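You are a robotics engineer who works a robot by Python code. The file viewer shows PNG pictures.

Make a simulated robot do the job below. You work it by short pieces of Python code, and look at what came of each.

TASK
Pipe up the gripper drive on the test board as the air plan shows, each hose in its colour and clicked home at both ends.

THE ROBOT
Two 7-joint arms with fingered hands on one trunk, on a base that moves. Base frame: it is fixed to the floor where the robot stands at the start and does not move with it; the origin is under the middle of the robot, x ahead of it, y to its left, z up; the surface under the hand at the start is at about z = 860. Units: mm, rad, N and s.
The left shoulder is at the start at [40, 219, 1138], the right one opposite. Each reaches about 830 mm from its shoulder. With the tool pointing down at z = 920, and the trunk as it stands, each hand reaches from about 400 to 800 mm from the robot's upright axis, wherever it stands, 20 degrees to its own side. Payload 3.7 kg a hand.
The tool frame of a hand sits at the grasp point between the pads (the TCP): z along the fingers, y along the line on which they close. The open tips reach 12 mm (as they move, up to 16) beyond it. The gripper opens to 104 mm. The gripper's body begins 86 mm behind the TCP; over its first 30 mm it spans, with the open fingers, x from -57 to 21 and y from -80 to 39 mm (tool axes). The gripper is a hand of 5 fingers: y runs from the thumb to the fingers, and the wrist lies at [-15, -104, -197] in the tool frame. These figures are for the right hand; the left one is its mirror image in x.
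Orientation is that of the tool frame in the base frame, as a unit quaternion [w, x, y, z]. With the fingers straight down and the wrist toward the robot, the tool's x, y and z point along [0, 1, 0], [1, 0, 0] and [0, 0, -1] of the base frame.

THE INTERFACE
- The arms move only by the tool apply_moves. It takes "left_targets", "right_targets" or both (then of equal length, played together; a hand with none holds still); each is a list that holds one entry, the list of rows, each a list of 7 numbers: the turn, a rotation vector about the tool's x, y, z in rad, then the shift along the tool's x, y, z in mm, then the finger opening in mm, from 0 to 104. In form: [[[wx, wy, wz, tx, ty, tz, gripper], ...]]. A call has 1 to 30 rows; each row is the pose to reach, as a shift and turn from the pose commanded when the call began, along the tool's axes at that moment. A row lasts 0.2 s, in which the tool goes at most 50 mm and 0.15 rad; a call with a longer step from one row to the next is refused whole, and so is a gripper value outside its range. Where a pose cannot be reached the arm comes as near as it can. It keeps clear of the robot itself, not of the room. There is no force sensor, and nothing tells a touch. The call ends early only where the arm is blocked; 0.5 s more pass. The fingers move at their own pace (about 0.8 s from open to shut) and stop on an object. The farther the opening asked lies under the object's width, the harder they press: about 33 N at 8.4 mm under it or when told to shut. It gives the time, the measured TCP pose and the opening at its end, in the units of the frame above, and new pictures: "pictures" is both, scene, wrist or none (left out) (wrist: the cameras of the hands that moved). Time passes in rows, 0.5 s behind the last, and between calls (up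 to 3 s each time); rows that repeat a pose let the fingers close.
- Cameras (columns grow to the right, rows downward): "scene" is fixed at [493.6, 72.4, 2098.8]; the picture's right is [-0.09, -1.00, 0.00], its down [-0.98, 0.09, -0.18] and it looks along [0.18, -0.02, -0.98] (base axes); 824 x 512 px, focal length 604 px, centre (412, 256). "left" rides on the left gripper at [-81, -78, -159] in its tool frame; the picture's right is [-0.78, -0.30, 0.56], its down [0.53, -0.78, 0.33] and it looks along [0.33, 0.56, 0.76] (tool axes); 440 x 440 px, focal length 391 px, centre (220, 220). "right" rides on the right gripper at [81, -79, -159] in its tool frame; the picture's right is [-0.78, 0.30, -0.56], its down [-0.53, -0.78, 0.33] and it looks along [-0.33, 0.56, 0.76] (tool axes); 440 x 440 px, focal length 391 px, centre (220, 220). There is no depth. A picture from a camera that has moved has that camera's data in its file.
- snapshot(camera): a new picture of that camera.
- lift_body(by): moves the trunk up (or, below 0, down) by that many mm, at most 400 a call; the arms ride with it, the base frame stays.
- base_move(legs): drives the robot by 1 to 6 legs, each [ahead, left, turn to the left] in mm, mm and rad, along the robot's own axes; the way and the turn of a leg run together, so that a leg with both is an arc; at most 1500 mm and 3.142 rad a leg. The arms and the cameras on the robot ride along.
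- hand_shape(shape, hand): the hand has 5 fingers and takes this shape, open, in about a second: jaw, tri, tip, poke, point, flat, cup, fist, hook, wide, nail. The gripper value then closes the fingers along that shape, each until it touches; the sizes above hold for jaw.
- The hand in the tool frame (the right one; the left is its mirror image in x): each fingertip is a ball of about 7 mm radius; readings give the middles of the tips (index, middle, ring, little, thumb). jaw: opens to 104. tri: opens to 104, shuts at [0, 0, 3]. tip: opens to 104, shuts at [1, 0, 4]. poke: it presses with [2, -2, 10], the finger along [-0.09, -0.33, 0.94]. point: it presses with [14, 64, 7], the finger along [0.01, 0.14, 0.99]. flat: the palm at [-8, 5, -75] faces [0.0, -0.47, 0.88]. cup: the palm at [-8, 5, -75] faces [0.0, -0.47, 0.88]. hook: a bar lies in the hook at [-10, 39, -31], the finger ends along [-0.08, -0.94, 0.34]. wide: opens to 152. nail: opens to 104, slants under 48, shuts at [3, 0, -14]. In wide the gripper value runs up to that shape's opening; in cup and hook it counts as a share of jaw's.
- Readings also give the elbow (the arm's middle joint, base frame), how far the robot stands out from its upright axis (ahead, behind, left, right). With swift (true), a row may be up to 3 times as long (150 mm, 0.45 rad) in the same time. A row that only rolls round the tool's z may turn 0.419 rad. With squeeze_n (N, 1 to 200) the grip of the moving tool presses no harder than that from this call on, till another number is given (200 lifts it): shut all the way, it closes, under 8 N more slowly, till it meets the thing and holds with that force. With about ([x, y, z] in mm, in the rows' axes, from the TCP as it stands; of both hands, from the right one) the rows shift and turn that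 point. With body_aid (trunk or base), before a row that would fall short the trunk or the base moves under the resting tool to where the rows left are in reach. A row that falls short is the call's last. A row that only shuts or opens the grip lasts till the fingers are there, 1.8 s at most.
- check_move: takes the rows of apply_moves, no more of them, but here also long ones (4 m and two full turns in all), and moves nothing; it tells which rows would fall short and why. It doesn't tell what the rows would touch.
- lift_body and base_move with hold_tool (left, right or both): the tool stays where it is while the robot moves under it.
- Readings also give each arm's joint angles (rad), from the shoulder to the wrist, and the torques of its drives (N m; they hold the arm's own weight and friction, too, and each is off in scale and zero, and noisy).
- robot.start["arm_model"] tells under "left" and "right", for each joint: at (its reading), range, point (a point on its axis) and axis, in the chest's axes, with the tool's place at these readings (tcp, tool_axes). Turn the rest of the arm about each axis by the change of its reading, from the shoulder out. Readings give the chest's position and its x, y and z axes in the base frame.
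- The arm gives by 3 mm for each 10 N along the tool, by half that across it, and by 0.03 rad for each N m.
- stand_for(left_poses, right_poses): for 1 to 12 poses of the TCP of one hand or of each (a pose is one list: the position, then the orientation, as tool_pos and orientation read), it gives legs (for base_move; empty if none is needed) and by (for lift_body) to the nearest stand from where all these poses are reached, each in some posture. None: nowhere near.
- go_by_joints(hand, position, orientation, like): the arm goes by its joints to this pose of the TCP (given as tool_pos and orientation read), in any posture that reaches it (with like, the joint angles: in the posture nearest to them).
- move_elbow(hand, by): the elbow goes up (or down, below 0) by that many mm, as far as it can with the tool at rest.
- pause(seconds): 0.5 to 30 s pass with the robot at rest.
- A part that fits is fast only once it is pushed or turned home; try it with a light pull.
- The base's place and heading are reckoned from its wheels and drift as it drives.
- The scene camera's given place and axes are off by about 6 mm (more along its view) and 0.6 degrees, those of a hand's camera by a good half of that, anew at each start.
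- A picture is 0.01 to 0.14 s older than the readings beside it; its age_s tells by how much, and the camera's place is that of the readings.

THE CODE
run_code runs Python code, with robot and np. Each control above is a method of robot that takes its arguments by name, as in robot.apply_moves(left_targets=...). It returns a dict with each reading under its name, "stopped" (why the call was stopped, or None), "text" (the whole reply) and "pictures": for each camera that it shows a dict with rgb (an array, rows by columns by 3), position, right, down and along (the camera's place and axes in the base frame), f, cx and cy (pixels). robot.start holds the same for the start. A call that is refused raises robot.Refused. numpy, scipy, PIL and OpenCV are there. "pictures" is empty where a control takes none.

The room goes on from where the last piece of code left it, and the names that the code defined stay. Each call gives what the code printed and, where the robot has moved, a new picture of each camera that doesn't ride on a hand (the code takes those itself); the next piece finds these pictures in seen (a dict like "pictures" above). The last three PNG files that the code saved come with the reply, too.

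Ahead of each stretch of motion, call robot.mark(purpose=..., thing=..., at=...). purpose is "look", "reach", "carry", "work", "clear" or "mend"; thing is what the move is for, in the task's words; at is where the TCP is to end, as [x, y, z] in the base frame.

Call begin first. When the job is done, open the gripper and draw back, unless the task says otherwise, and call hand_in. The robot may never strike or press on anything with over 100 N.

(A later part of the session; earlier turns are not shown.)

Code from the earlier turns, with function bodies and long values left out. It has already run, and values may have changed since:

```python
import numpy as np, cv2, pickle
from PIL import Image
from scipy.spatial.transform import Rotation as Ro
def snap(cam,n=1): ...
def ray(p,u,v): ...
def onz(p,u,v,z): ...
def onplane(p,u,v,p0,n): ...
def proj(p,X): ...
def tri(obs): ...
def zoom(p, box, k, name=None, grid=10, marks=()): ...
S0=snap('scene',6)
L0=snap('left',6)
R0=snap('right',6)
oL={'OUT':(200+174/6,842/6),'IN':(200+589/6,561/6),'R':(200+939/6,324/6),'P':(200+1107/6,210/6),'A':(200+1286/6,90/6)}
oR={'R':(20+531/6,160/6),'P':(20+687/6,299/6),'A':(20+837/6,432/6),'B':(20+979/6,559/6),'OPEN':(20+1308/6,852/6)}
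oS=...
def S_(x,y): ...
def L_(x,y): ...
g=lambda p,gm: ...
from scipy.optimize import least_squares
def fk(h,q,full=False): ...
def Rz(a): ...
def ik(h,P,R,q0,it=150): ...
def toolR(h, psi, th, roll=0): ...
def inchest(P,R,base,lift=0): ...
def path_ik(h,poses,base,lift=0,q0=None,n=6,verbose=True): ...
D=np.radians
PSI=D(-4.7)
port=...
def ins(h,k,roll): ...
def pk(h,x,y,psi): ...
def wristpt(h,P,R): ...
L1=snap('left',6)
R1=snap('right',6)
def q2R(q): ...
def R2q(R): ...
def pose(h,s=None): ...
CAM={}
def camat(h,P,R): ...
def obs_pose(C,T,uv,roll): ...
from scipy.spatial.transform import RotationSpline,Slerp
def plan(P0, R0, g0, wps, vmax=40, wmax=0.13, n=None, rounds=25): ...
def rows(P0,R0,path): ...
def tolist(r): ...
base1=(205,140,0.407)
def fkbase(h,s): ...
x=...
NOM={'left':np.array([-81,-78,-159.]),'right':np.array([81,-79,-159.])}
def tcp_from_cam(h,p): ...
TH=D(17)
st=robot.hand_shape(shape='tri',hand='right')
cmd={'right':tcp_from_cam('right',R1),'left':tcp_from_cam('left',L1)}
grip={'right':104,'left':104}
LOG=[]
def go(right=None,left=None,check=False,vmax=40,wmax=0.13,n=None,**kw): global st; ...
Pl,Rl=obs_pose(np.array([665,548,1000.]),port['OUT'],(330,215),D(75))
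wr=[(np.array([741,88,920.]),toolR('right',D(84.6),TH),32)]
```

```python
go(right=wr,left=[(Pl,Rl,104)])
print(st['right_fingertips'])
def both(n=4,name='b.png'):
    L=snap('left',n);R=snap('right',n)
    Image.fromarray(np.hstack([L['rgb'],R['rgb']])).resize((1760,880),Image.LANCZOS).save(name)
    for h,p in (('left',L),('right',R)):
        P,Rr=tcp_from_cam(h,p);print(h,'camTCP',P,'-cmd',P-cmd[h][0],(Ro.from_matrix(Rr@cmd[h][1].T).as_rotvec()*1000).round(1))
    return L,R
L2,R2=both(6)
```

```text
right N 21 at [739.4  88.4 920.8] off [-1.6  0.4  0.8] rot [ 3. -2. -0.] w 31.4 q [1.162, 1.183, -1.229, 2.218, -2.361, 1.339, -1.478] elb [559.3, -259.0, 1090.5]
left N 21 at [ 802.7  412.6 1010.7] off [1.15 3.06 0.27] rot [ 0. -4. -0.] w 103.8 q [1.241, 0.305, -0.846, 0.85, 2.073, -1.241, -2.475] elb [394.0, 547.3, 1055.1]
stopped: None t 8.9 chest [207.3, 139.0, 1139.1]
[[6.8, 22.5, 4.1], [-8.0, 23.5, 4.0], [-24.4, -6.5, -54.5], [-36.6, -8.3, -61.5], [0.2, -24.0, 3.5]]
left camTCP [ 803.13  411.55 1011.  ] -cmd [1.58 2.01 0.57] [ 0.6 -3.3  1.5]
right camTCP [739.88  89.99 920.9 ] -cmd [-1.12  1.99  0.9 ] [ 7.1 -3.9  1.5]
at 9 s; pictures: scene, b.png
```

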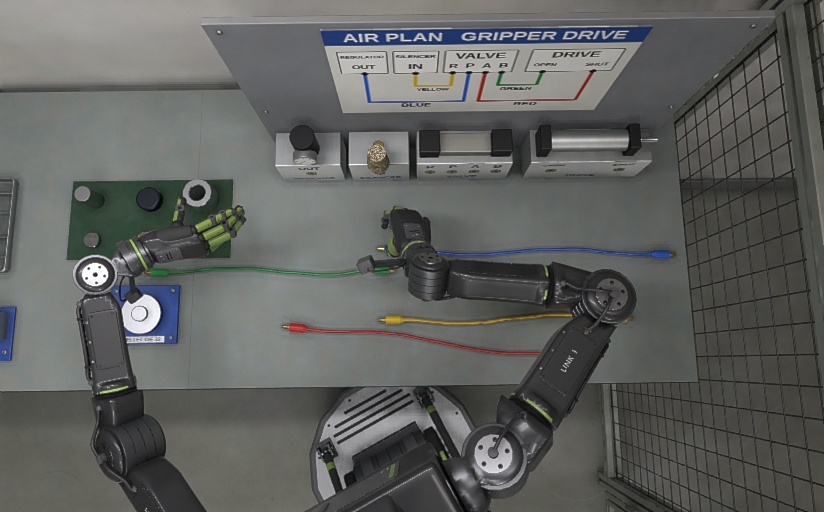

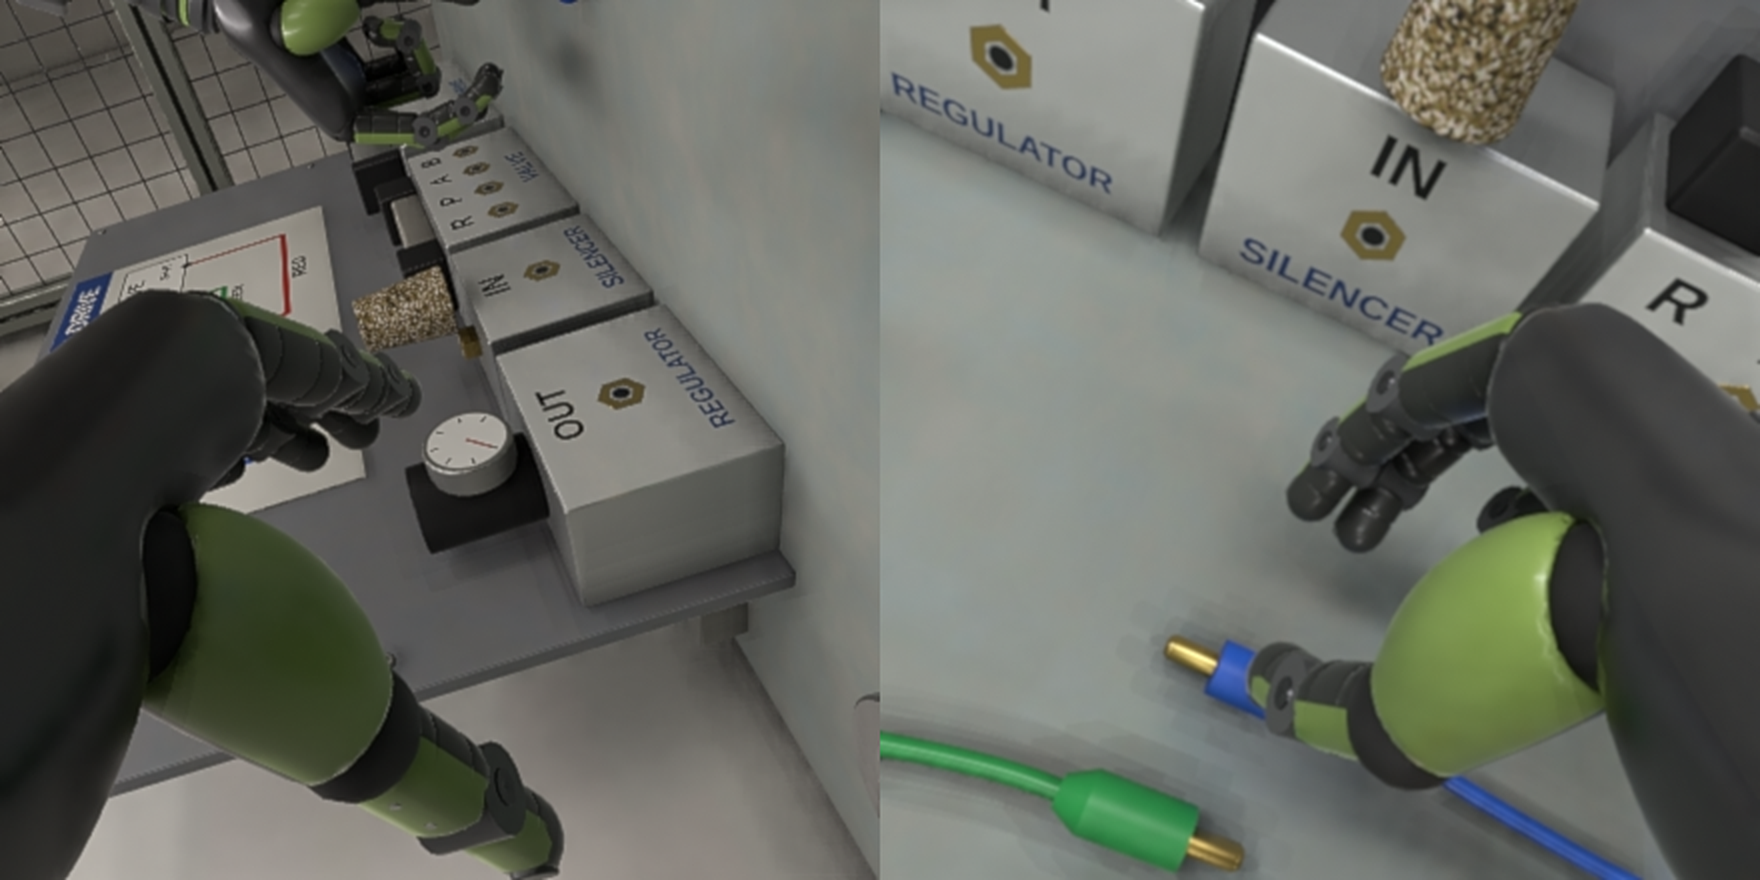

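```python
zoom(L2,(190,40,410,310),5,'a.png');zoom(R2,(0,0,440,200),4,'b.png',grid=20);zoom(R2,(60,220,300,440),6,'c.png')
```

```text
at 9 s; pictures: a.png, b.png, c.png
```

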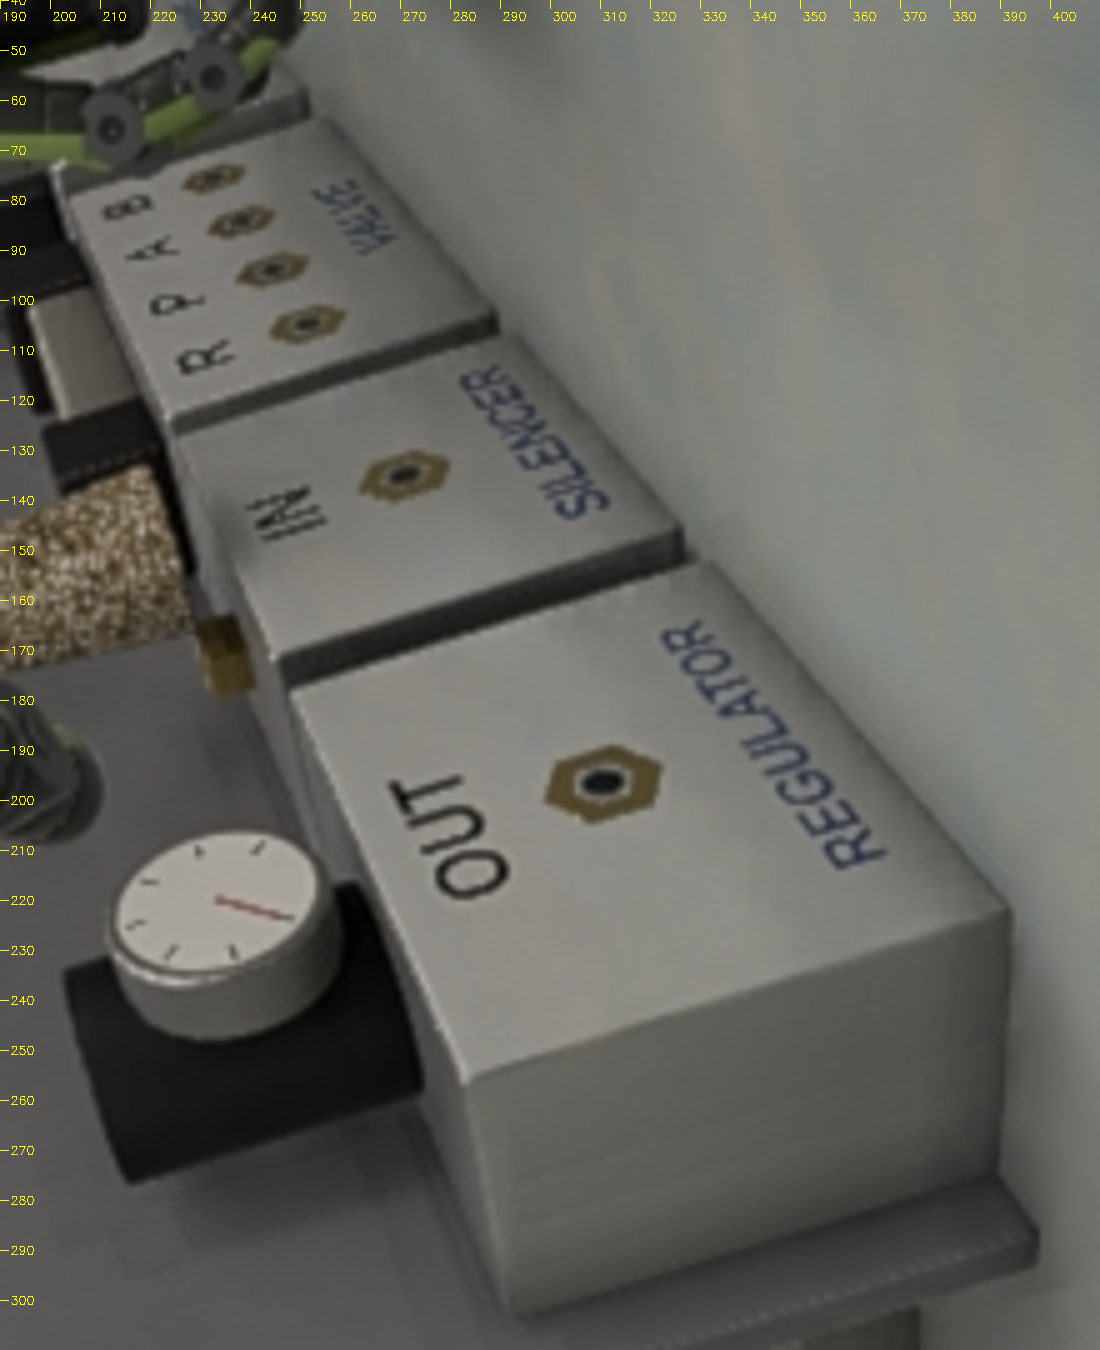

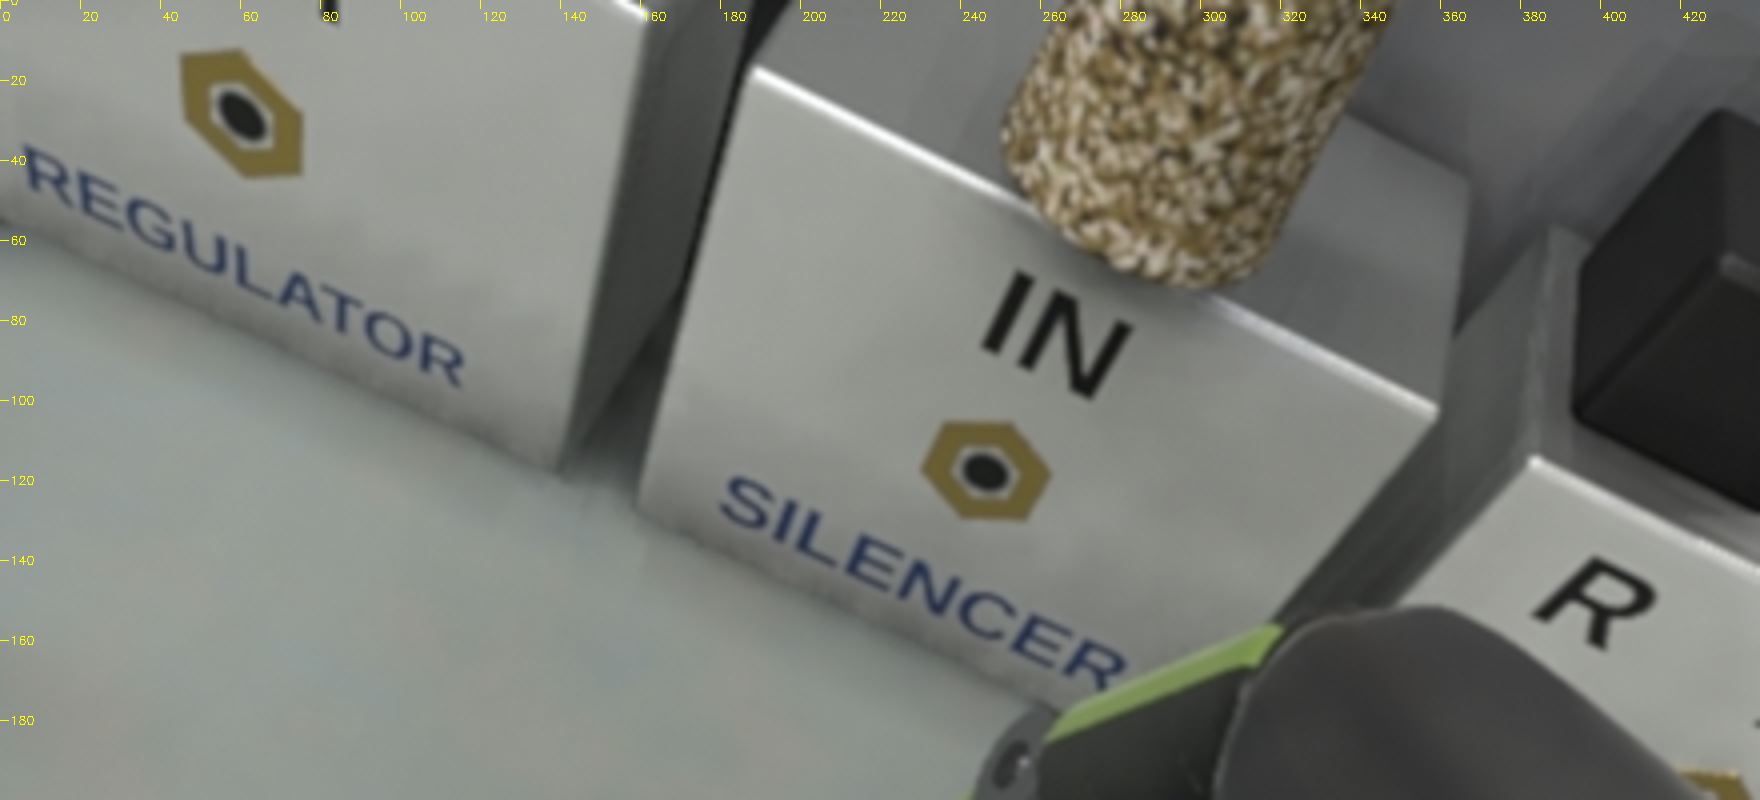

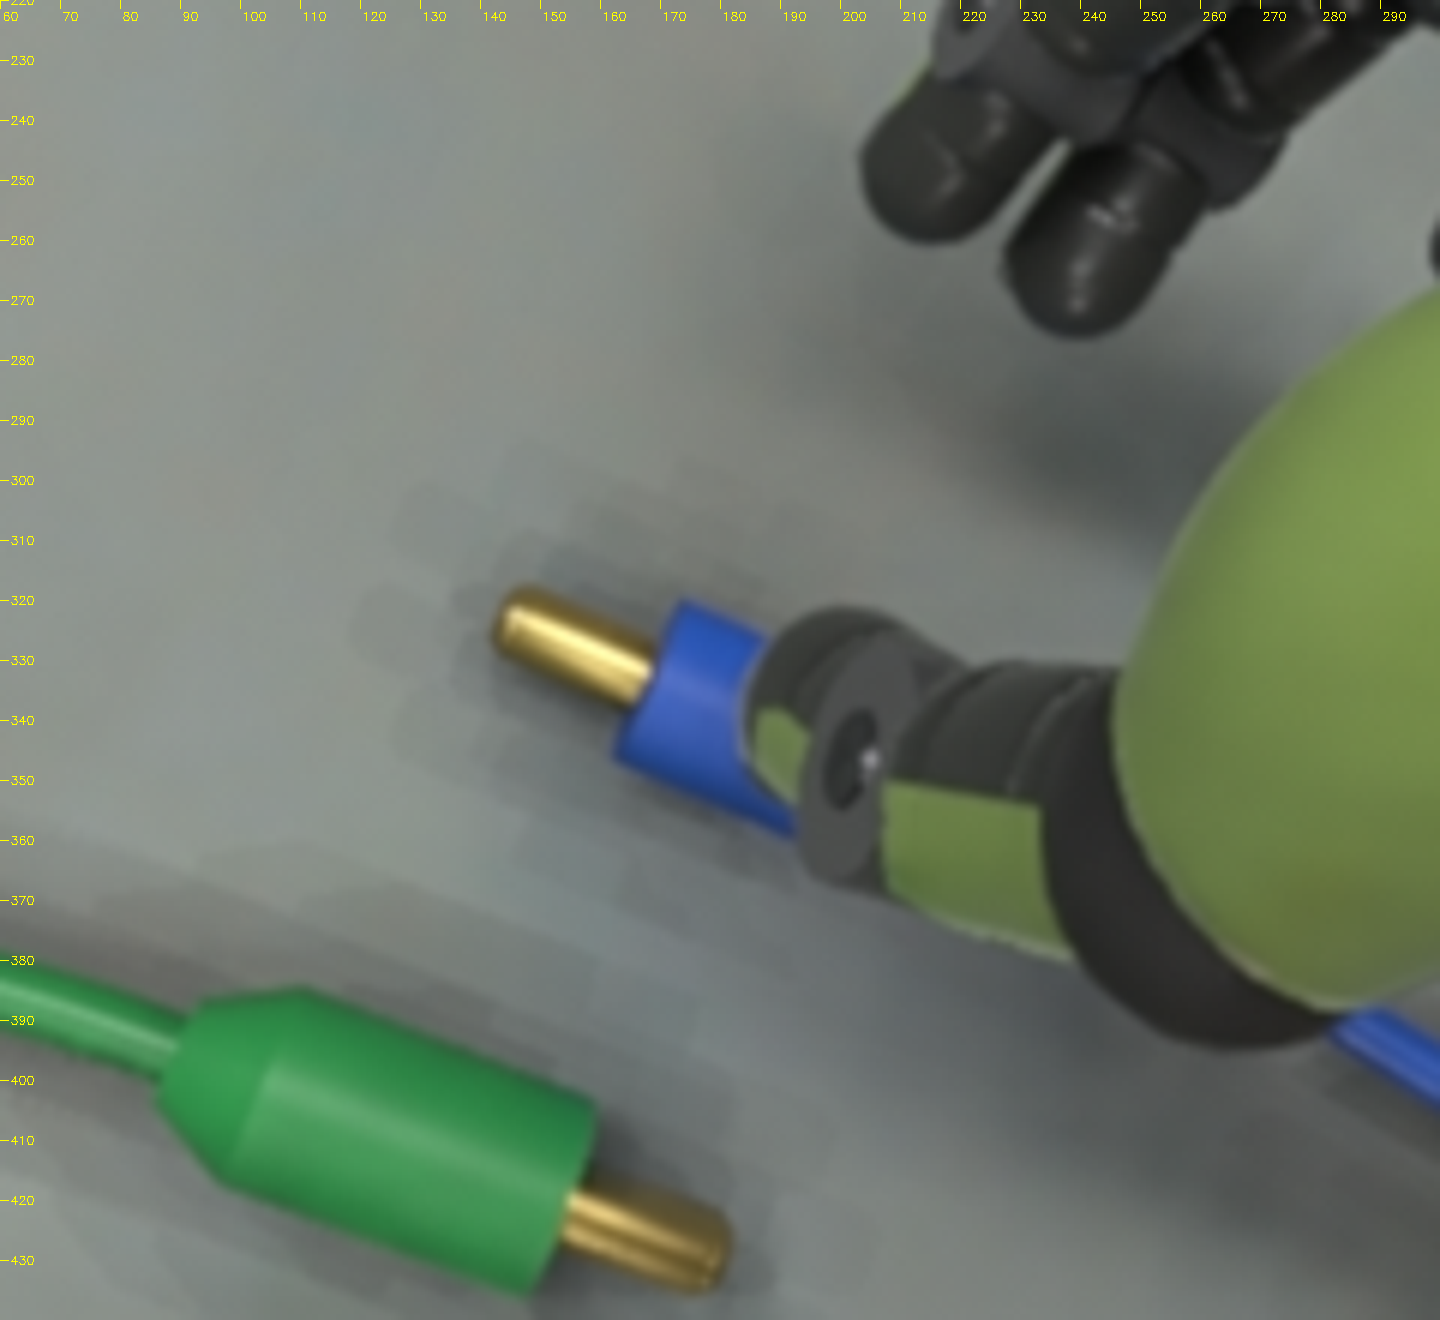

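```python
def portc(p,u,v,r=9):
    # centroid of the filled brass hexagon
    k=4;x0,y0=int(u-r*1.8),int(v-r*1.8);x1,y1=int(u+r*1.8)+1,int(v+r*1.8)+1
    im=np.array(Image.fromarray(p['rgb']).crop((x0,y0,x1,y1)).resize(((x1-x0)*k,(y1-y0)*k),Image.BICUBIC)).astype(float)
    c=(im[...,0]+im[...,1])/2-im[...,2];bg=np.median(c);m=(c>bg+0.45*(np.percentile(c,99)-bg)).astype(np.uint8)
    n,lab,stt,cen=cv2.connectedComponentsWithStats(m)
    best=min([i for i in range(1,n) if stt[i,4]>0.3*stt[1:,4].max()],key=lambda i:np.hypot(cen[i][0]/k+x0-u,cen[i][1]/k+y0-v))
    hull=cv2.convexHull(np.argwhere(lab==best)[:,::-1].astype(np.int32));M=cv2.moments(hull)
    hc=np.array([M['m10']/M['m00'],M['m01']/M['m00']])
    inner=np.zeros_like(m);cv2.fillConvexPoly(inner,((hull-hc)*0.52+hc).astype(np.int32),1)
    gr=im.mean(2);vals=gr[inner>0];w=np.clip((np.percentile(vals,85)*0.7+vals.min()*0.3)-gr,0,None)*inner
    yy,xx=np.indices(gr.shape);dc=np.array([(w*xx).sum(),(w*yy).sum()])/w.sum()
    return (hc+.5)/k+[x0,y0],(dc+.5)/k+[x0,y0]
PIC={};OBS=[];TOBS=[]
def addpic(n,p,cam,stand): PIC[n]=dict(p=p,cam=cam,stand=stand)
def addport(n,k,u,v,r=9,show=True,s=0.25):
    a,b=portc(PIC[n]['p'],u,v,r)
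    if show: print(n,k,np.array([u,v]),a,b)
    OBS.append((n,k,(a+b)/2,s))
def ob(n,k,u,v,s=0.7): OBS.append((n,k,np.array([u,v]),s))
for n,p,c,s in [('S',S0,'scene',0),('L0',L0,'left',0),('R0',R0,'right',0),('L1',L1,'left',1),('R1',R1,'right',1),('L2',L2,'left',1),('R2',R2,'right',1)]: addpic(n,p,c,s)
for k,uv in oL.items(): addport('L0',k,*uv)
for k,uv in oR.items(): addport('R0',k,*uv)
for k,uv in oS.items(): addport('S',k,*uv,r=5,s=0.35)
addport('R1','OUT',60+590/6,120+529/6);addport('R1','IN',60+952/6,120+1081/6);addport('R1','A',40+1556/6,340+499/6)
for k,(x,y) in dict(OUT=(603,783),IN=(404,475),R=(308,324),P=(272,270),A=(241,221),B=(212,178)).items(): addport('L2',k,190+x/5,40+y/5,r=12 if k=='OUT' else 9)
addport('R2','OUT',242/4,115/4,17);addport('R2','IN',986/4,471/4,17)
# corners
ob('L0','valTL',200+778/6,257/6);ob('S','valTL',270+588/4,120+178/4);ob('R2','valTL',1532/4,460/4,1);ob('L2','valTL',190+168/5,40+420/5,1)
ob('L0','valBL',200+897/6,497/6,1);ob('R0','valBL',20+381/6,213/6,1);ob('L2','valBL',190+496/5,40+310/5,1)
ob('R0','valTR',20+1170/6,515/6);ob('S','valTR',270+971/4,120+172/4)
ob('L0','silTL',200+319/6,580/6);ob('S','silTL',270+316/4,120+180/4);ob('R1','silTL',60+934/6,120+786/6);ob('R2','silTL',752/4,69/4,1);ob('L2','silTL',190+274/5,40+657/5,1)
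ob('L0','silTR',200+716/6,301/6);ob('S','silTR',270+556/4,120+178/4);ob('R2','silTR',1438/4,413/4,1)
ob('R1','silBL',60+697/6,120+900/6,1);ob('R2','silBL',637/4,508/4,1.2);ob('L2','silBL',190+682/5,40+524/5,1);ob('L0','silBL',200+474/6,768/6,1.2)
ob('L0','regTL',160+189/8,10+1086/8);ob('R1','regTL',60+528/6,120+162/6);ob('L2','regTL',190+468/5,40+1080/5,1);ob('S','regTL',270+23/4,120+182/4)
ob('R1','regBL',60+342/6,120+372/6,1);ob('L2','regBL',190+1010/5,40+908/5,1);ob('L0','regBL',200+95/6,1022/6,1.2)
ob('L0','regTR',160+675/8,10+744/8);ob('R1','regTR',60+889/6,120+714/6);ob('L2','regTR',190+293/5,40+690/5,1);ob('S','regTR',270+281/4,120+180/4)
ob('L0','gauge',160+342/8,10+850/8);ob('R1','gauge',60+778/6,120+382/6);ob('L2','gauge',190+215/5,40+900/5)
ob('L2','regBack',190+515/5,40+1315/5,1);ob('R1','regBack',60+766/6,120+64/6,1)
# plugs
ob('S','pBLsh',*S_(914,150)[1:],0.4);ob('L0','pBLsh',*L_(644,131)[1:],0.6);ob('R1','pBLsh',40+455/6,340+290/6);ob('R2','pBLsh',60+648/6,220+676/6)
ob('S','pGRsh',*S_(950,321)[1:],0.4);ob('L0','pGRsh',*L_(750,250)[1:],0.6);ob('R1','pGRsh',40+284/6,340+530/6);ob('R2','pGRsh',60+562/6,220+1200/6,1)
ob('S','pGRend',*S_(812,322)[1:],0.5);ob('L0','pGRend',*L_(610,327)[1:],0.7);ob('R1','pGRend',40+158/6,340+352/6,1);ob('R2','pGRend',60+178/6,220+1052/6,1)
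ob('S','pBLtip',*S_(852,149)[1:],0.5);ob('L0','pBLtip',*L_(578,160)[1:],0.8);ob('R1','pBLtip',40+412/6,340+214/6,1);ob('R2','pBLtip',60+498/6,220+614/6,1)
TOBS+=[('R2',np.array([6.8,22.5,4.1]),np.array([60+932/6,220+172/6]),1.5),('R2',np.array([-8,23.5,4.0]),np.array([60+1078/6,220+266/6]),1.5)]
PK=['OUT','IN','R','P','A','B','OPEN','SHUT']
def camfix(p,mount,noise=np.zeros(6),stand=np.zeros(3)):
    M=np.column_stack([p['right'],p['down'],p['along']]);M=Ro.from_matrix(M).as_matrix()
    C=np.array(p['position'])+M@mount[:3]+noise[:3];M=Ro.from_rotvec(noise[3:]).as_matrix()@M@Ro.from_rotvec(mount[3:]).as_matrix()
    B=Rz(stand[2]);o=np.array([700,0,0.]);C=B@(C-o)+o+[stand[0],stand[1],0];M=B@M
    return dict(p,position=C,right=M[:,0],down=M[:,1],along=M[:,2])
FIT={}
def BA(ref=1,verbose=True,sp=0.6,sr=0.002):
    LM=sorted({o[1] for o in OBS if o[1] not in PK});HP=[n for n in PIC if PIC[n]['cam']!='scene'];ST=sorted({v['stand'] for v in PIC.values()}-{ref})
    x0=[];idx={}
    def add(k,v): idx[k]=slice(len(x0),len(x0)+len(v));x0.extend(FIT.get(k,v))
    for c in ('left','right','scene'): add(c,[0]*6)
    for s in ST: add(('st',s,ref),[0]*3)
    for n in HP: add(('n',n),[0]*6)
    add('board',[885.5,PSI,900]);add('s',[port[k][1]/np.cos(PSI) for k in PK]);add('ztab',[850])
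    for k in LM: add(k,list(tri([(PIC[o[0]]['p'],*o[2]) for o in OBS if o[1]==k])[0]))
    def pts(x):
        b=x[idx['board']];l=np.array([-np.sin(b[1]),np.cos(b[1]),0]);X={k:np.array([b[0],0,b[2]])+l*s for k,s in zip(PK,x[idx['s']])}
        X.update({k:x[idx[k]] for k in LM});return X
    def cams(x): return {n:camfix(v['p'],x[idx[v['cam']]],x[idx[('n',n)]] if n in HP else np.zeros(6),x[idx[('st',v['stand'],ref)]] if v['stand']!=ref else np.zeros(3)) for n,v in PIC.items()}
    def res(x):
        X=pts(x);C=cams(x);r=[(proj(C[n],X[k])-uv)/s for n,k,uv,s in OBS]
        for n,T,uv,s in TOBS: r.append((proj(camfix(camat(PIC[n]['cam'],np.zeros(3),np.eye(3)),x[idx[PIC[n]['cam']]]),T)-uv)/s)
        for c,a,b in (('left',2.5,.005),('right',2.5,.005),('scene',6,.008)): r.append(x[idx[c]]/np.array([a]*3+[b]*3))
        for s in ST: r.append(x[idx[('st',s,ref)]]/[8,8,.015])
        for n in HP: r.append(x[idx[('n',n)]]/np.array([sp]*3+[sr]*3))
        zt=x[idx['ztab']][0]
        for k in LM:
            if k[0]=='p': r.append([(X[k][2]-zt-8)/0.4])
            if k[3:5]=='BL' and k[0]!='p': r.append([(X[k][2]-zt)/1.0])
        return np.concatenate(r)
    x0=np.array(x0,float);sol=least_squares(res,x0,loss='soft_l1',x_scale='jac');x=sol.x
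    for k,v in idx.items(): FIT[k]=list(x[v])
    global WP,WC,MOUNT,ZT
    WP=pts(x);WC=cams(x);MOUNT={c:x[idx[c]] for c in ('left','right','scene')};ZT=x[idx['ztab']][0]
    sd=np.sqrt(np.diag(np.linalg.inv(sol.jac.T@sol.jac)))
    print('cost',sol.cost,len(sol.fun),'board',x[idx['board']]*[1,57.296,1],'sd',sd[idx['board']]*[1,57.3,1],'ztab',ZT,sd[idx['ztab']])
    for c in MOUNT: print(c,MOUNT[c]*[1,1,1,1e3,1e3,1e3],'sd',sd[idx[c]]*[1,1,1,1e3,1e3,1e3])
    for s in ST: print('stand',s,x[idx[('st',s,ref)]]*[1,1,1e3])
    if verbose:
        for k in WP: print(k,WP[k])
        for n in HP: print(n,x[idx[('n',n)]]*[1,1,1,1e3,1e3,1e3])
    for n,k,uv,s in OBS:
        e=proj(WC[n],WP[k])-uv
        if np.abs(e).max()>2*s: print('resid',n,k,e)
BA()
```

```text
L0 OUT [229.   140.33] [228.94 140.03] [228.92 140.34]
L0 IN [298.17  93.5 ] [298.15  93.34] [298.31  93.52]
L0 R [356.5  54. ] [356.56  53.85] [356.66  54.09]
L0 P [384.5  35. ] [384.56  34.8 ] [384.73  35.15]
L0 A [414.33  15.  ] [414.33  14.73] [414.47  15.02]
R0 R [108.5   26.67] [108.56  26.61] [108.56  26.87]
R0 P [134.5   49.83] [134.64  49.85] [134.62  50.03]
R0 A [159.5  72. ] [159.58  71.94] [159.54  72.23]
R0 B [183.17  93.17] [183.35  92.94] [183.29  93.41]
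R0 OPEN [238. 142.] [238.21 141.92] [238.13 142.14]
S OUT [311.75 173.5 ] [311.68 173.56] [311.76 173.51]
S R [430. 172.] [430.16 172.01] [429.95 172.42]
S P [451.75 171.75] [451.84 171.67] [452.35 171.61]
S A [473.75 171.5 ] [474.03 171.31] [473.96 171.47]
S B [495.5  171.25] [495.64 171.12] [495.69 171.44]
S OPEN [550.5 170.5] [550.57 170.35] [550.83 170.52]
S SHUT [619.  169.5] [618.7 169.3] [619.19 169.49]
R1 OUT [158.33 208.17] [158.52 208.36] [158.38 208.47]
R1 IN [218.67 300.17] [218.87 300.19] [218.63 300.39]
R1 A [299.33 423.17] [299.64 422.79] [299.34 423.29]
L2 OUT [310.6 196.6] [310.73 197.02] [310.69 196.54]
L2 IN [270.8 135. ] [271.03 135.26] [270.95 135.05]
L2 R [251.6 104.8] [251.26 104.95] [251.53 104.79]
L2 P [244.4  94. ] [251.3  104.96] [251.52 104.79]
L2 A [238.2  84.2] [242.04  83.55] [242.51  83.66]
L2 B [232.4  75.6] [225.    64.18] [225.87  65.4 ]
R2 OUT [60.5  28.75] [60.65 28.45] [60.55 29.18]
R2 IN [246.5  117.75] [246.53 117.59] [246.43 118.21]
cost 170.62065161029977 230 board [870.    -4.77 910.99] sd [1.71 0.2  2.3 ] ztab 862.4222951379895 [2.54]
left [ 1.88 -0.54 -0.42 -1.48  1.45 -0.5 ] sd [2.36 1.57 1.79 3.25 2.84 2.77]
right [-2.02 -1.71 -3.09 -1.33  2.07 -1.76] sd [1.03 1.04 2.38 2.97 3.05 2.7 ]
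scene [ 1.57  0.8   3.66 -6.    1.04  2.61] sd [5.03 5.39 3.84 4.5  4.09 3.71]
stand 0 [-3.45 -3.57 -3.2 ]
OUT [889.52 233.84 910.99]
IN [877.93  94.95 910.99]
R [869.45  -6.64 910.99]
P [865.73 -51.25 910.99]
A [862.   -95.95 910.99]
B [ 858.26 -140.76  910.99]
OPEN [ 848.95 -252.24  910.99]
SHUT [ 837.33 -391.48  910.99]
gauge [888.31 233.51 991.01]
pBLsh [727.85 101.35 870.38]
pBLtip [729.67 117.27 870.44]
pGRend [685.45 131.57 870.41]
pGRsh [682.46  95.66 870.51]
regBL [895.36 296.92 861.96]
regBack [964.24 290.83 959.51]
regTL [896.69 296.85 959.7 ]
regTR [885.45 169.86 960.09]
silBL [884.06 153.31 862.42]
silTL [884.09 153.21 960.01]
silTR [873.68  36.48 960.02]
valBL [873.47  19.63 862.55]
valTL [872.75  19.66 959.77]
valTR [ 856.19 -167.13  960.89]
L0 [ 0.07 -0.01  0.03 -0.01 -0.61  0.17]
R0 [-0.08  0.01 -0.04 -0.06  0.71  0.04]
L1 [-0. -0.  0.  0. -0. -0.]
R1 [-0.03  0.29 -0.17  0.54  0.26  0.68]
L2 [ 0.04  0.07 -0.1   0.46  0.01  0.8 ]
R2 [ 0.01 -0.36  0.35 -1.71 -0.48 -1.16]
resid L2 P [ -6.71 -11.19]
resid L2 A [-3.8   0.35]
resid L2 B [ 7.44 10.42]
at 9 s; pictures: none, as the robot has not moved
```

```python
OBS[:]=[o for o in OBS if not(o[0]=='L2' and o[1] in('P','A','B'))]
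for k,(x,y) in dict(P=(272,270),A=(241,221),B=(212,178)).items(): ob('L2',k,190+x/5+.05,40+y/5+.1,0.35)
BA(verbose=False)
print(WP['pBLsh'],WP['pBLtip'],WP['OUT'])
def hd(v): return np.degrees(np.arctan2(v[1],v[0]))
Sc=WC['S'];zc=ZT+8
print('heading',hd(WP['pBLtip']-WP['pBLsh']),hd(onz(Sc,*S_(852,149)[1:],zc)-onz(Sc,*S_(1056,153)[1:],zc)),
 'upper edge',hd(onz(WC['R2'],60+681/6,220+600/6,zc)-onz(WC['R2'],60+768/6,220+638/6,zc)),'lower',hd(onz(WC['R2'],60+613/6,220+757/6,zc)-onz(WC['R2'],60+795/6,220+838/6,zc)))
def dvec(psi): return np.array([np.cos(psi),np.sin(psi),0])
psi=D(83.8);G=WP['pBLsh']-19.5*dvec(psi);G[2]=ZT+22
off=np.array([-1.3,1.2,0.8])
print(G)
go(right=[(G-off+[0,0,18],toolR('right',psi,TH),32),(G-off,toolR('right',psi,TH),30)],vmax=15)
print(st['right_fingertips'])
L3,R3=both(6)
zoom(R3,(100,200,300,400),6,'c.png')
```

```text
cost 15.046917158116088 230 board [870.22  -4.71 910.75] sd [1.68 0.19 2.23] ztab 862.1396034971444 [2.47]
left [ 1.68  0.05 -0.06 -0.35  2.23  0.06] sd [2.24 1.5  1.75 3.12 2.74 2.7 ]
right [-1.97 -1.7  -2.83 -1.38  1.68 -2.28] sd [1.03 1.04 2.3  2.94 3.   2.66]
scene [ 1.71  0.73  3.83 -6.16  0.93  2.96] sd [5.05 5.39 3.81 4.5  4.11 3.71]
stand 0 [-3.12 -3.68 -1.72]
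[727.96 101.31 870.09] [729.77 117.24 870.15] [889.47 233.96 910.75]
heading 83.51238956463862 83.34702557088978 upper edge 83.98251852837272 lower 83.2289744340839
[725.85  81.93 884.14]
right N 5 at [726.   81.9 883.7] off [-1.15  1.17  0.36] rot [5. 1. 7.] w 29.6 q [1.07, 1.208, -1.272, 2.246, -2.478, 1.281, -1.407] elb [551.2, -263.9, 1080.0]
stopped: None t 10.1 chest [207.4, 138.9, 1139.1]
[[7.8, 22.1, 4.1], [-8.2, 22.2, 3.3], [-24.4, -6.5, -54.5], [-36.6, -8.3, -61.5], [0.1, -23.1, 3.4]]
left camTCP [ 803.36  411.17 1010.79] -cmd [1.81 1.63 0.36] [ 0.5 -3.1  1. ]
right camTCP [725.98  81.48 885.07] -cmd [-1.18  0.75  1.73] [6.8 1.8 8. ]
at 10 s; pictures: scene, b.png, c.png
```

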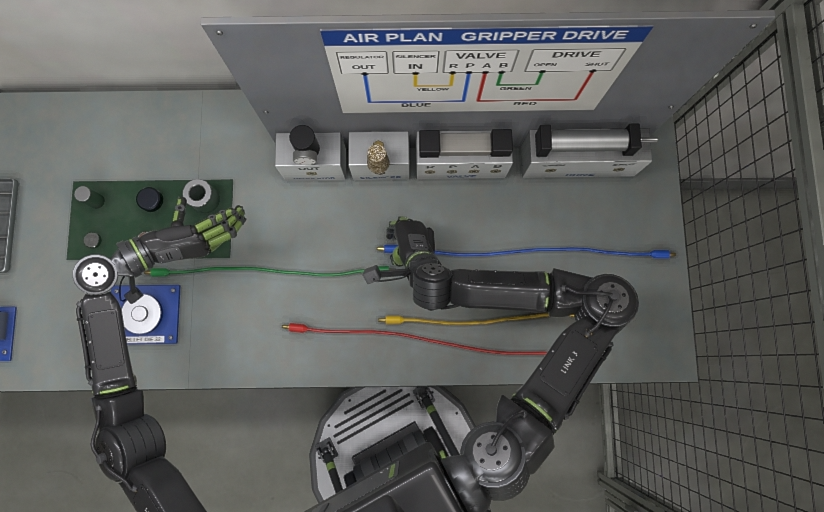

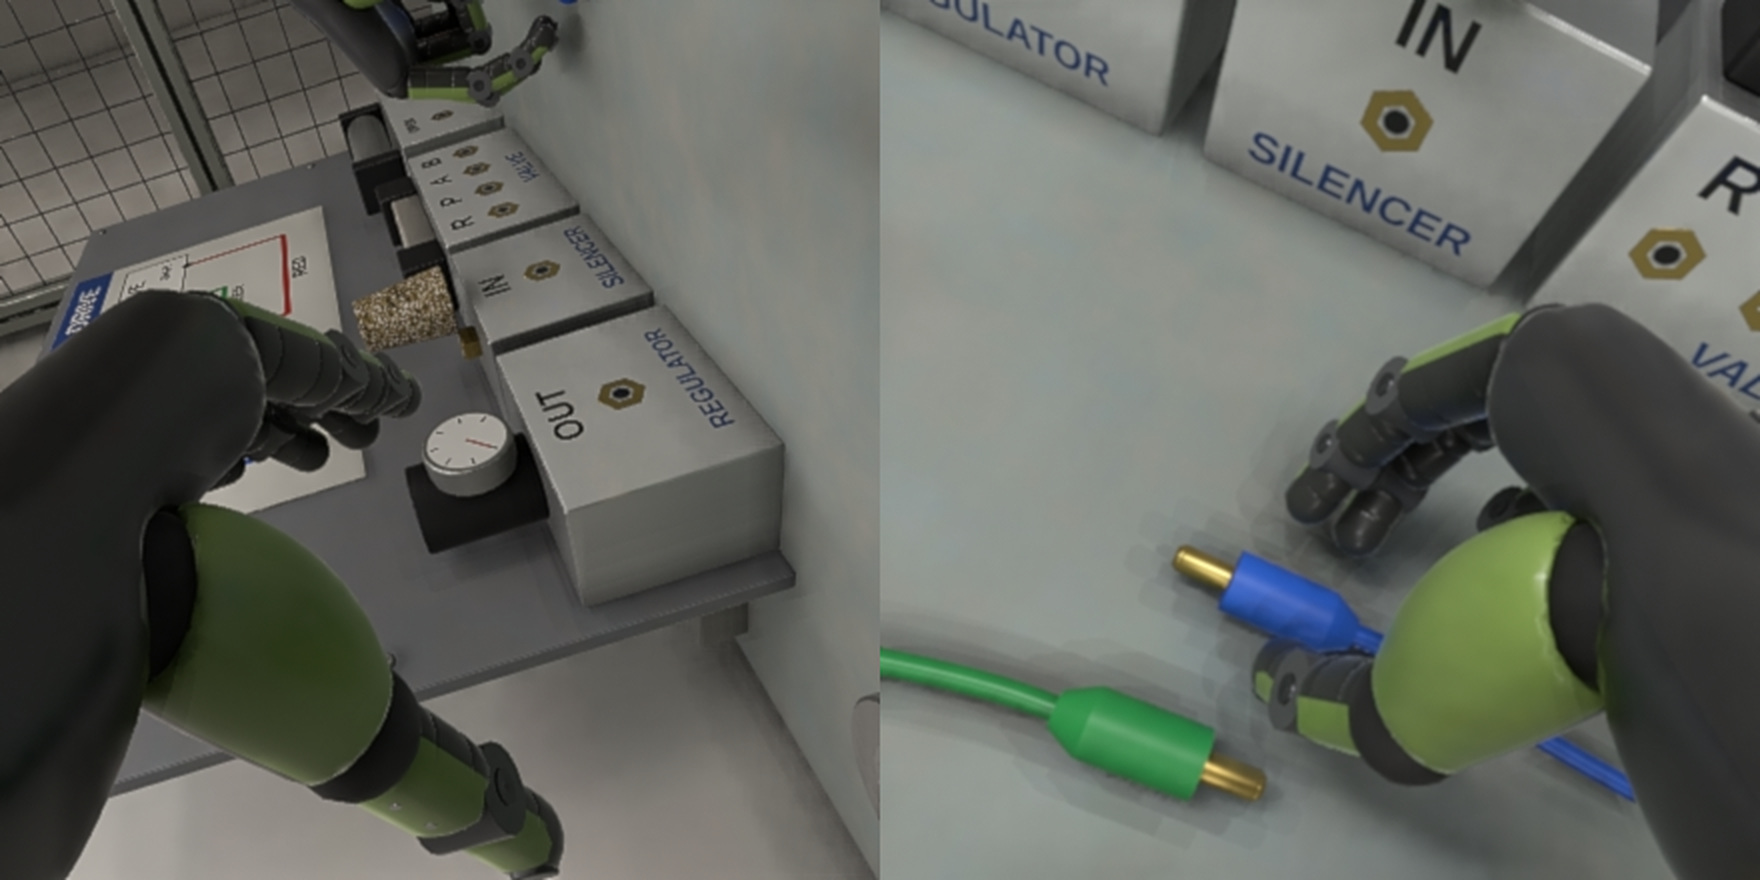

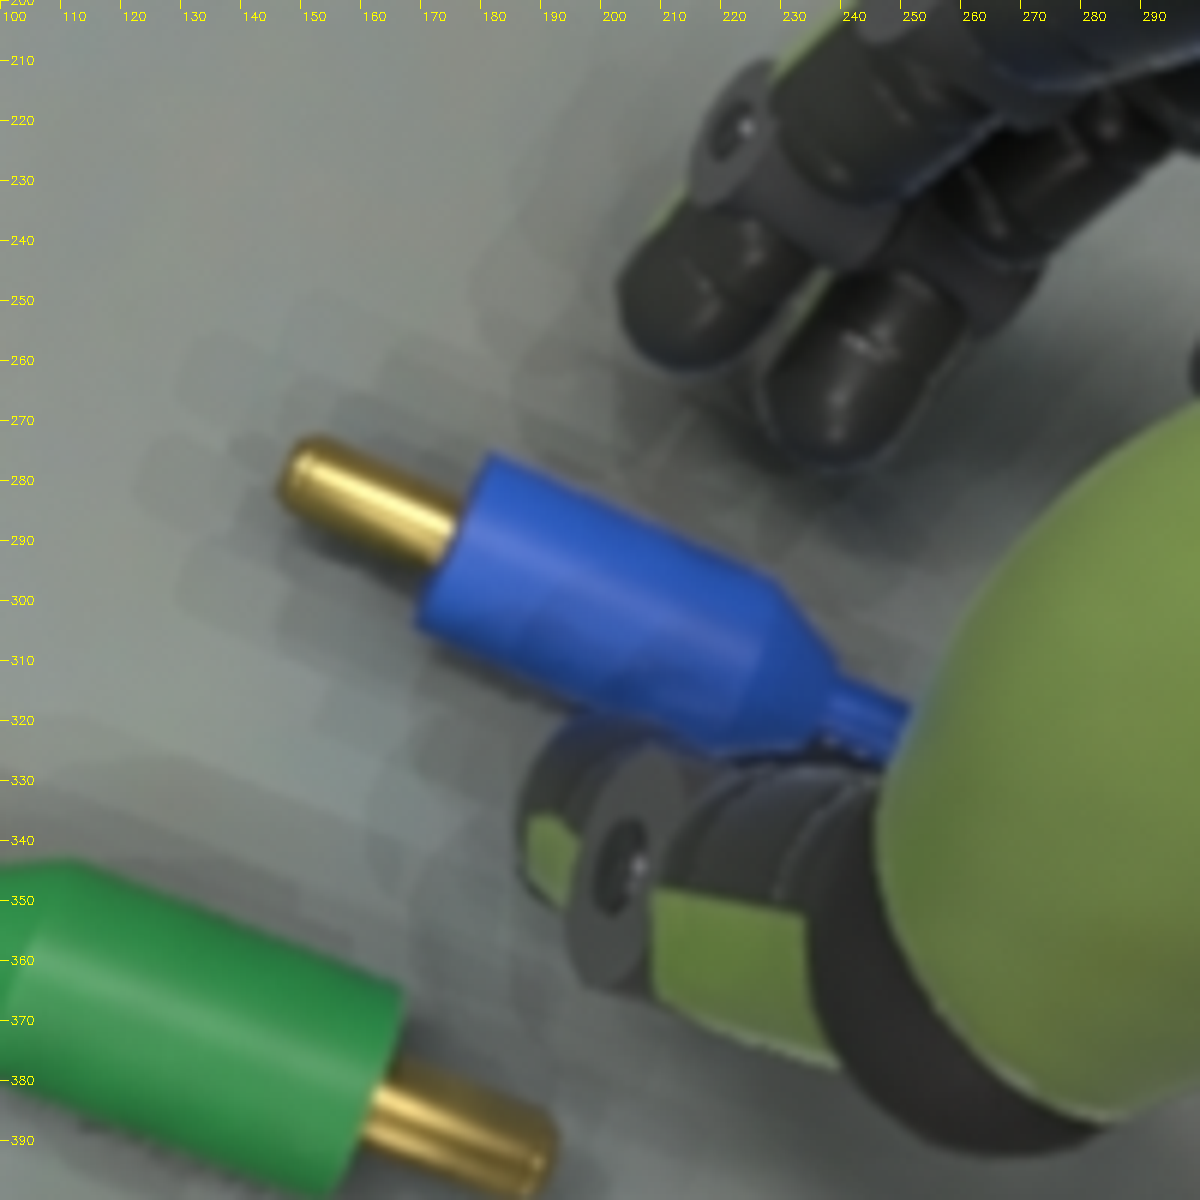

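```python
addpic('R3',R3,'right',1);addpic('L3',L3,'left',1)
addport('R3','IN',(1397-880)/2,121/2,19);addport('R3','R',(1667-880)/2,254/2,19)
addport('L3','OUT',310.6,196.6,12);addport('L3','IN',270.8,135);ob('L3','OPEN',442/2,115/2,0.6)
for k,(x,y) in dict(R=(308,324),P=(272,270),A=(241,221),B=(212,178)).items(): ob('L3',k,190+x/5+.05,40+y/5+.1,0.5)
ob('R3','pBLsh',100+455/6,200+540/6,0.5);ob('R3','pBLtip',100+287/6,200+464/6,.8);ob('R3','pGRsh',100+368/6,200+1100/6,1);ob('R3','pGRend',(1053-880)/2,713/2,1)
TOBS+=[('R3',np.array([7.4,21.9,4.1]),np.array([100+690/6,200+298/6]),1.5),('R3',np.array([-8.1,22.3,3.6]),np.array([100+834/6,200+394/6]),1.5)]
BA(verbose=False)
def rect(p,O,ex,ey,w,h,k):
    a,b=np.meshgrid((np.arange(int(w*k))+.5)/k-w/2,(np.arange(int(h*k))+.5)/k-h/2)
    uv=proj(p,np.array(O)+a[...,None]*ex+b[...,None]*ey)-.5
    return cv2.remap(p['rgb'],uv[...,0].astype(np.float32),uv[...,1].astype(np.float32),cv2.INTER_CUBIC)
PSI=FIT['board'][1];dn=dvec(PSI);ln=dvec(PSI+np.pi/2);UP=np.array([0,0,1.])
ims=[]
for n,k in [('R2','OUT'),('R3','IN'),('R3','R'),('R0','R'),('R0','P'),('R0','A'),('R0','B'),('R0','OPEN'),('L0','OUT'),('L0','IN'),('L0','R'),('L0','P')]:
    im=rect(WC[n],WP[k],-ln,-UP,30,30,12).copy();cv2.circle(im,(180,180),48,(255,0,0),1);cv2.putText(im,n+k,(5,20),0,.7,(0,0,0),2);ims.append(im)
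Image.fromarray(np.vstack([np.hstack(ims[i:i+4]) for i in (0,4,8)])).save('a.png')
def plugrect(p,sh,d,k=12,w=70,h=24):
    v=sh-p['position'];ey=np.cross(d,v);ey/=np.linalg.norm(ey)
    im=rect(p,sh-10*d,d,ey,w,h,k).copy()
    for s in (-8,-4,4,8): cv2.line(im,(0,int((h/2+s)*k)),(w*k,int((h/2+s)*k)),(255,255,255) if abs(s)==8 else (255,0,0),1)
    for s in (-30,0,16): cv2.line(im,(int((w/2+10+s)*k),0),(int((w/2+10+s)*k),h*k),(255,255,255),1)
    return im
un=lambda v:v/np.linalg.norm(v)
Image.fromarray(np.vstack([plugrect(WC['R3'],WP['pBLsh'],un(WP['pBLtip']-WP['pBLsh'])),plugrect(WC['R3'],WP['pGRsh'],un(WP['pGRsh']-WP['pGRend'])),plugrect(WC['R2'],WP['pGRsh'],un(WP['pGRsh']-WP['pGRend']))])).save('b.png')
P,R=pose('right');print('plug in tool',(WP['pBLsh']-P),tcp_from_cam('right',R3)[0]+FIT[('n','R3')][:3])
```

```text
R3 IN [258.5  60.5] [258.35  60.45] [258.18  61.18]
R3 R [393.5 127. ] [393.76 126.8 ] [393.48 127.63]
L3 OUT [310.6 196.6] [310.58 197.12] [310.67 196.65]
L3 IN [270.8 135. ] [270.81 135.48] [270.98 135.12]
cost 20.303629210414293 272 board [869.7   -4.72 910.52] sd [1.59 0.18 2.2 ] ztab 861.8493848273627 [2.41]
left [ 2.   -0.36 -0.16 -0.26  2.29  0.14] sd [2.28 1.44 1.72 2.97 2.52 2.54]
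right [-2.44 -1.96 -3.09 -2.5   2.77 -1.5 ] sd [0.82 0.86 2.27 2.96 2.86 2.49]
scene [ 1.9   0.55  3.28 -6.05  1.12  3.17] sd [5.1  5.37 3.54 4.46 4.13 3.61]
stand 0 [-4.14 -3.49 -1.46]
plug in tool [  1.25  18.94 -13.91] [726.74  81.75 885.05]
at 10 s; pictures: a.png, b.png
```

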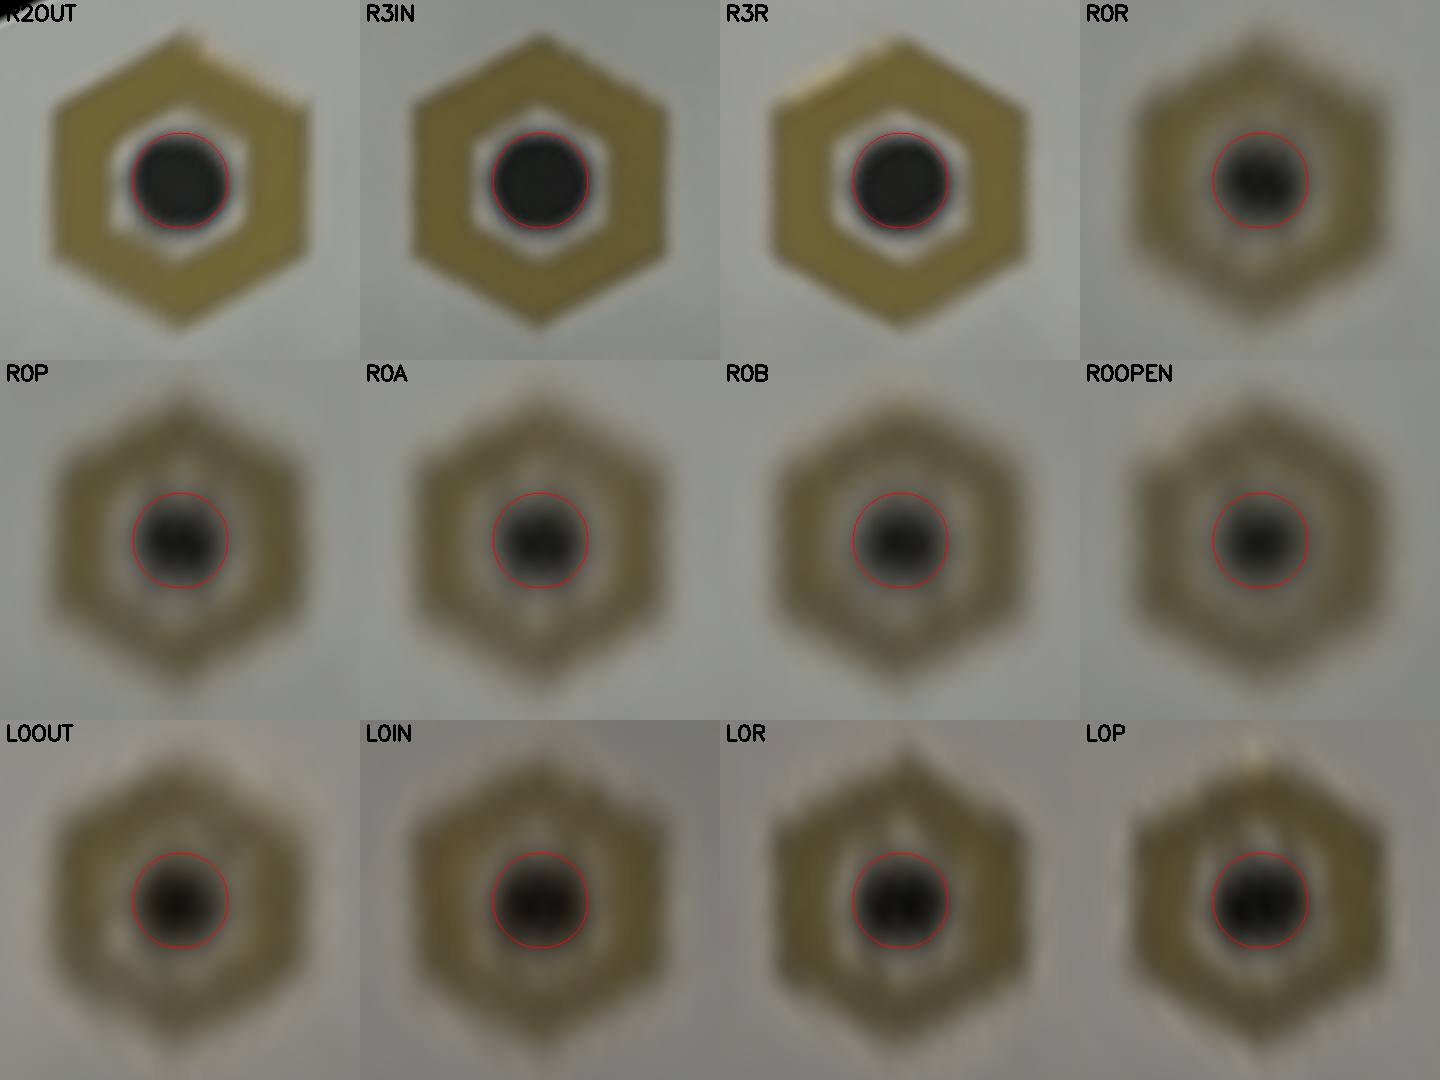

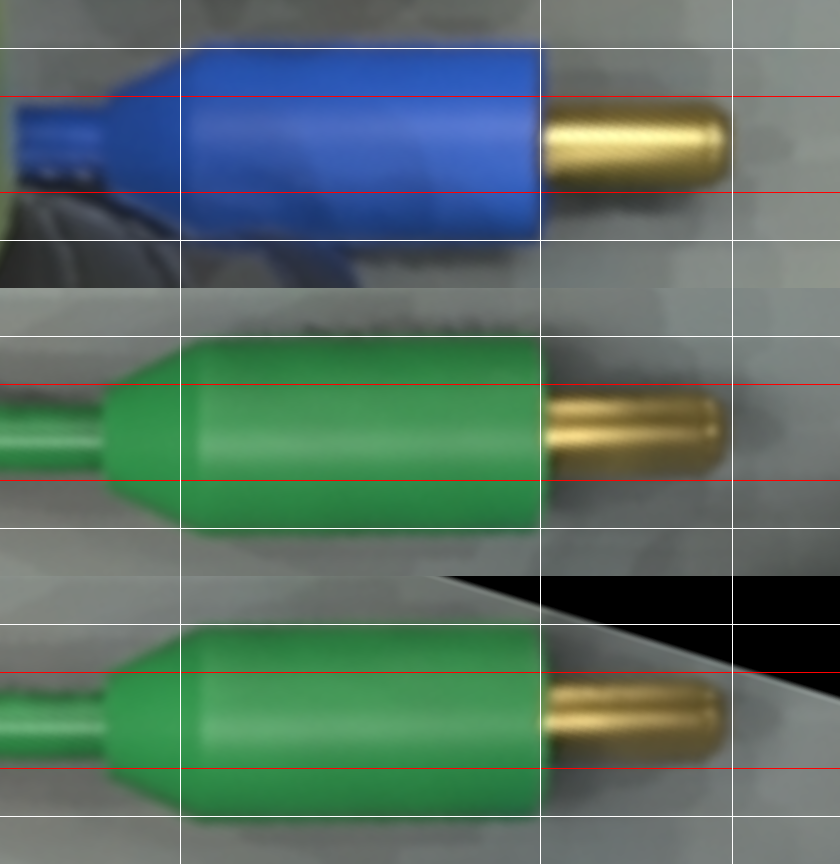

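```python
tq0=st['right_joint torques']
P,R=cmd['right']
go(right=[(P+[-0.8,-0.6,-10],Rz(-0.008)@R,26)],vmax=5)
print(st['right_fingertips'],np.array(st['right_joint torques'])-tq0)
L4,R4=both(6)
zoom(R4,(100,200,300,400),6,'c.png')
```

```text
right N 4 at [724.   80.2 876.8] off [-2.35  0.07  3.46] rot [-4.  3.  4.] w 26.9 q [1.051, 1.201, -1.283, 2.244, -2.506, 1.285, -1.389] elb [550.3, -263.5, 1079.8]
stopped: None t 11.2 chest [207.3, 138.8, 1139.1]
[[8.3, 20.1, 4.0], [-8.9, 20.3, 3.9], [-24.4, -6.5, -54.5], [-36.4, -7.3, -61.5], [0.0, -20.7, 2.7]] [-0.37  0.49 -0.4   0.27  0.16  0.04 -0.05]
left camTCP [ 803.26  411.18 1010.92] -cmd [1.7  1.63 0.49] [ 0.5 -3.4  1. ]
right camTCP [725.16  81.5  876.7 ] -cmd [-1.19  1.38  3.36] [-1.6  3.   5.5]
at 11 s; pictures: scene, b.png, c.png
```

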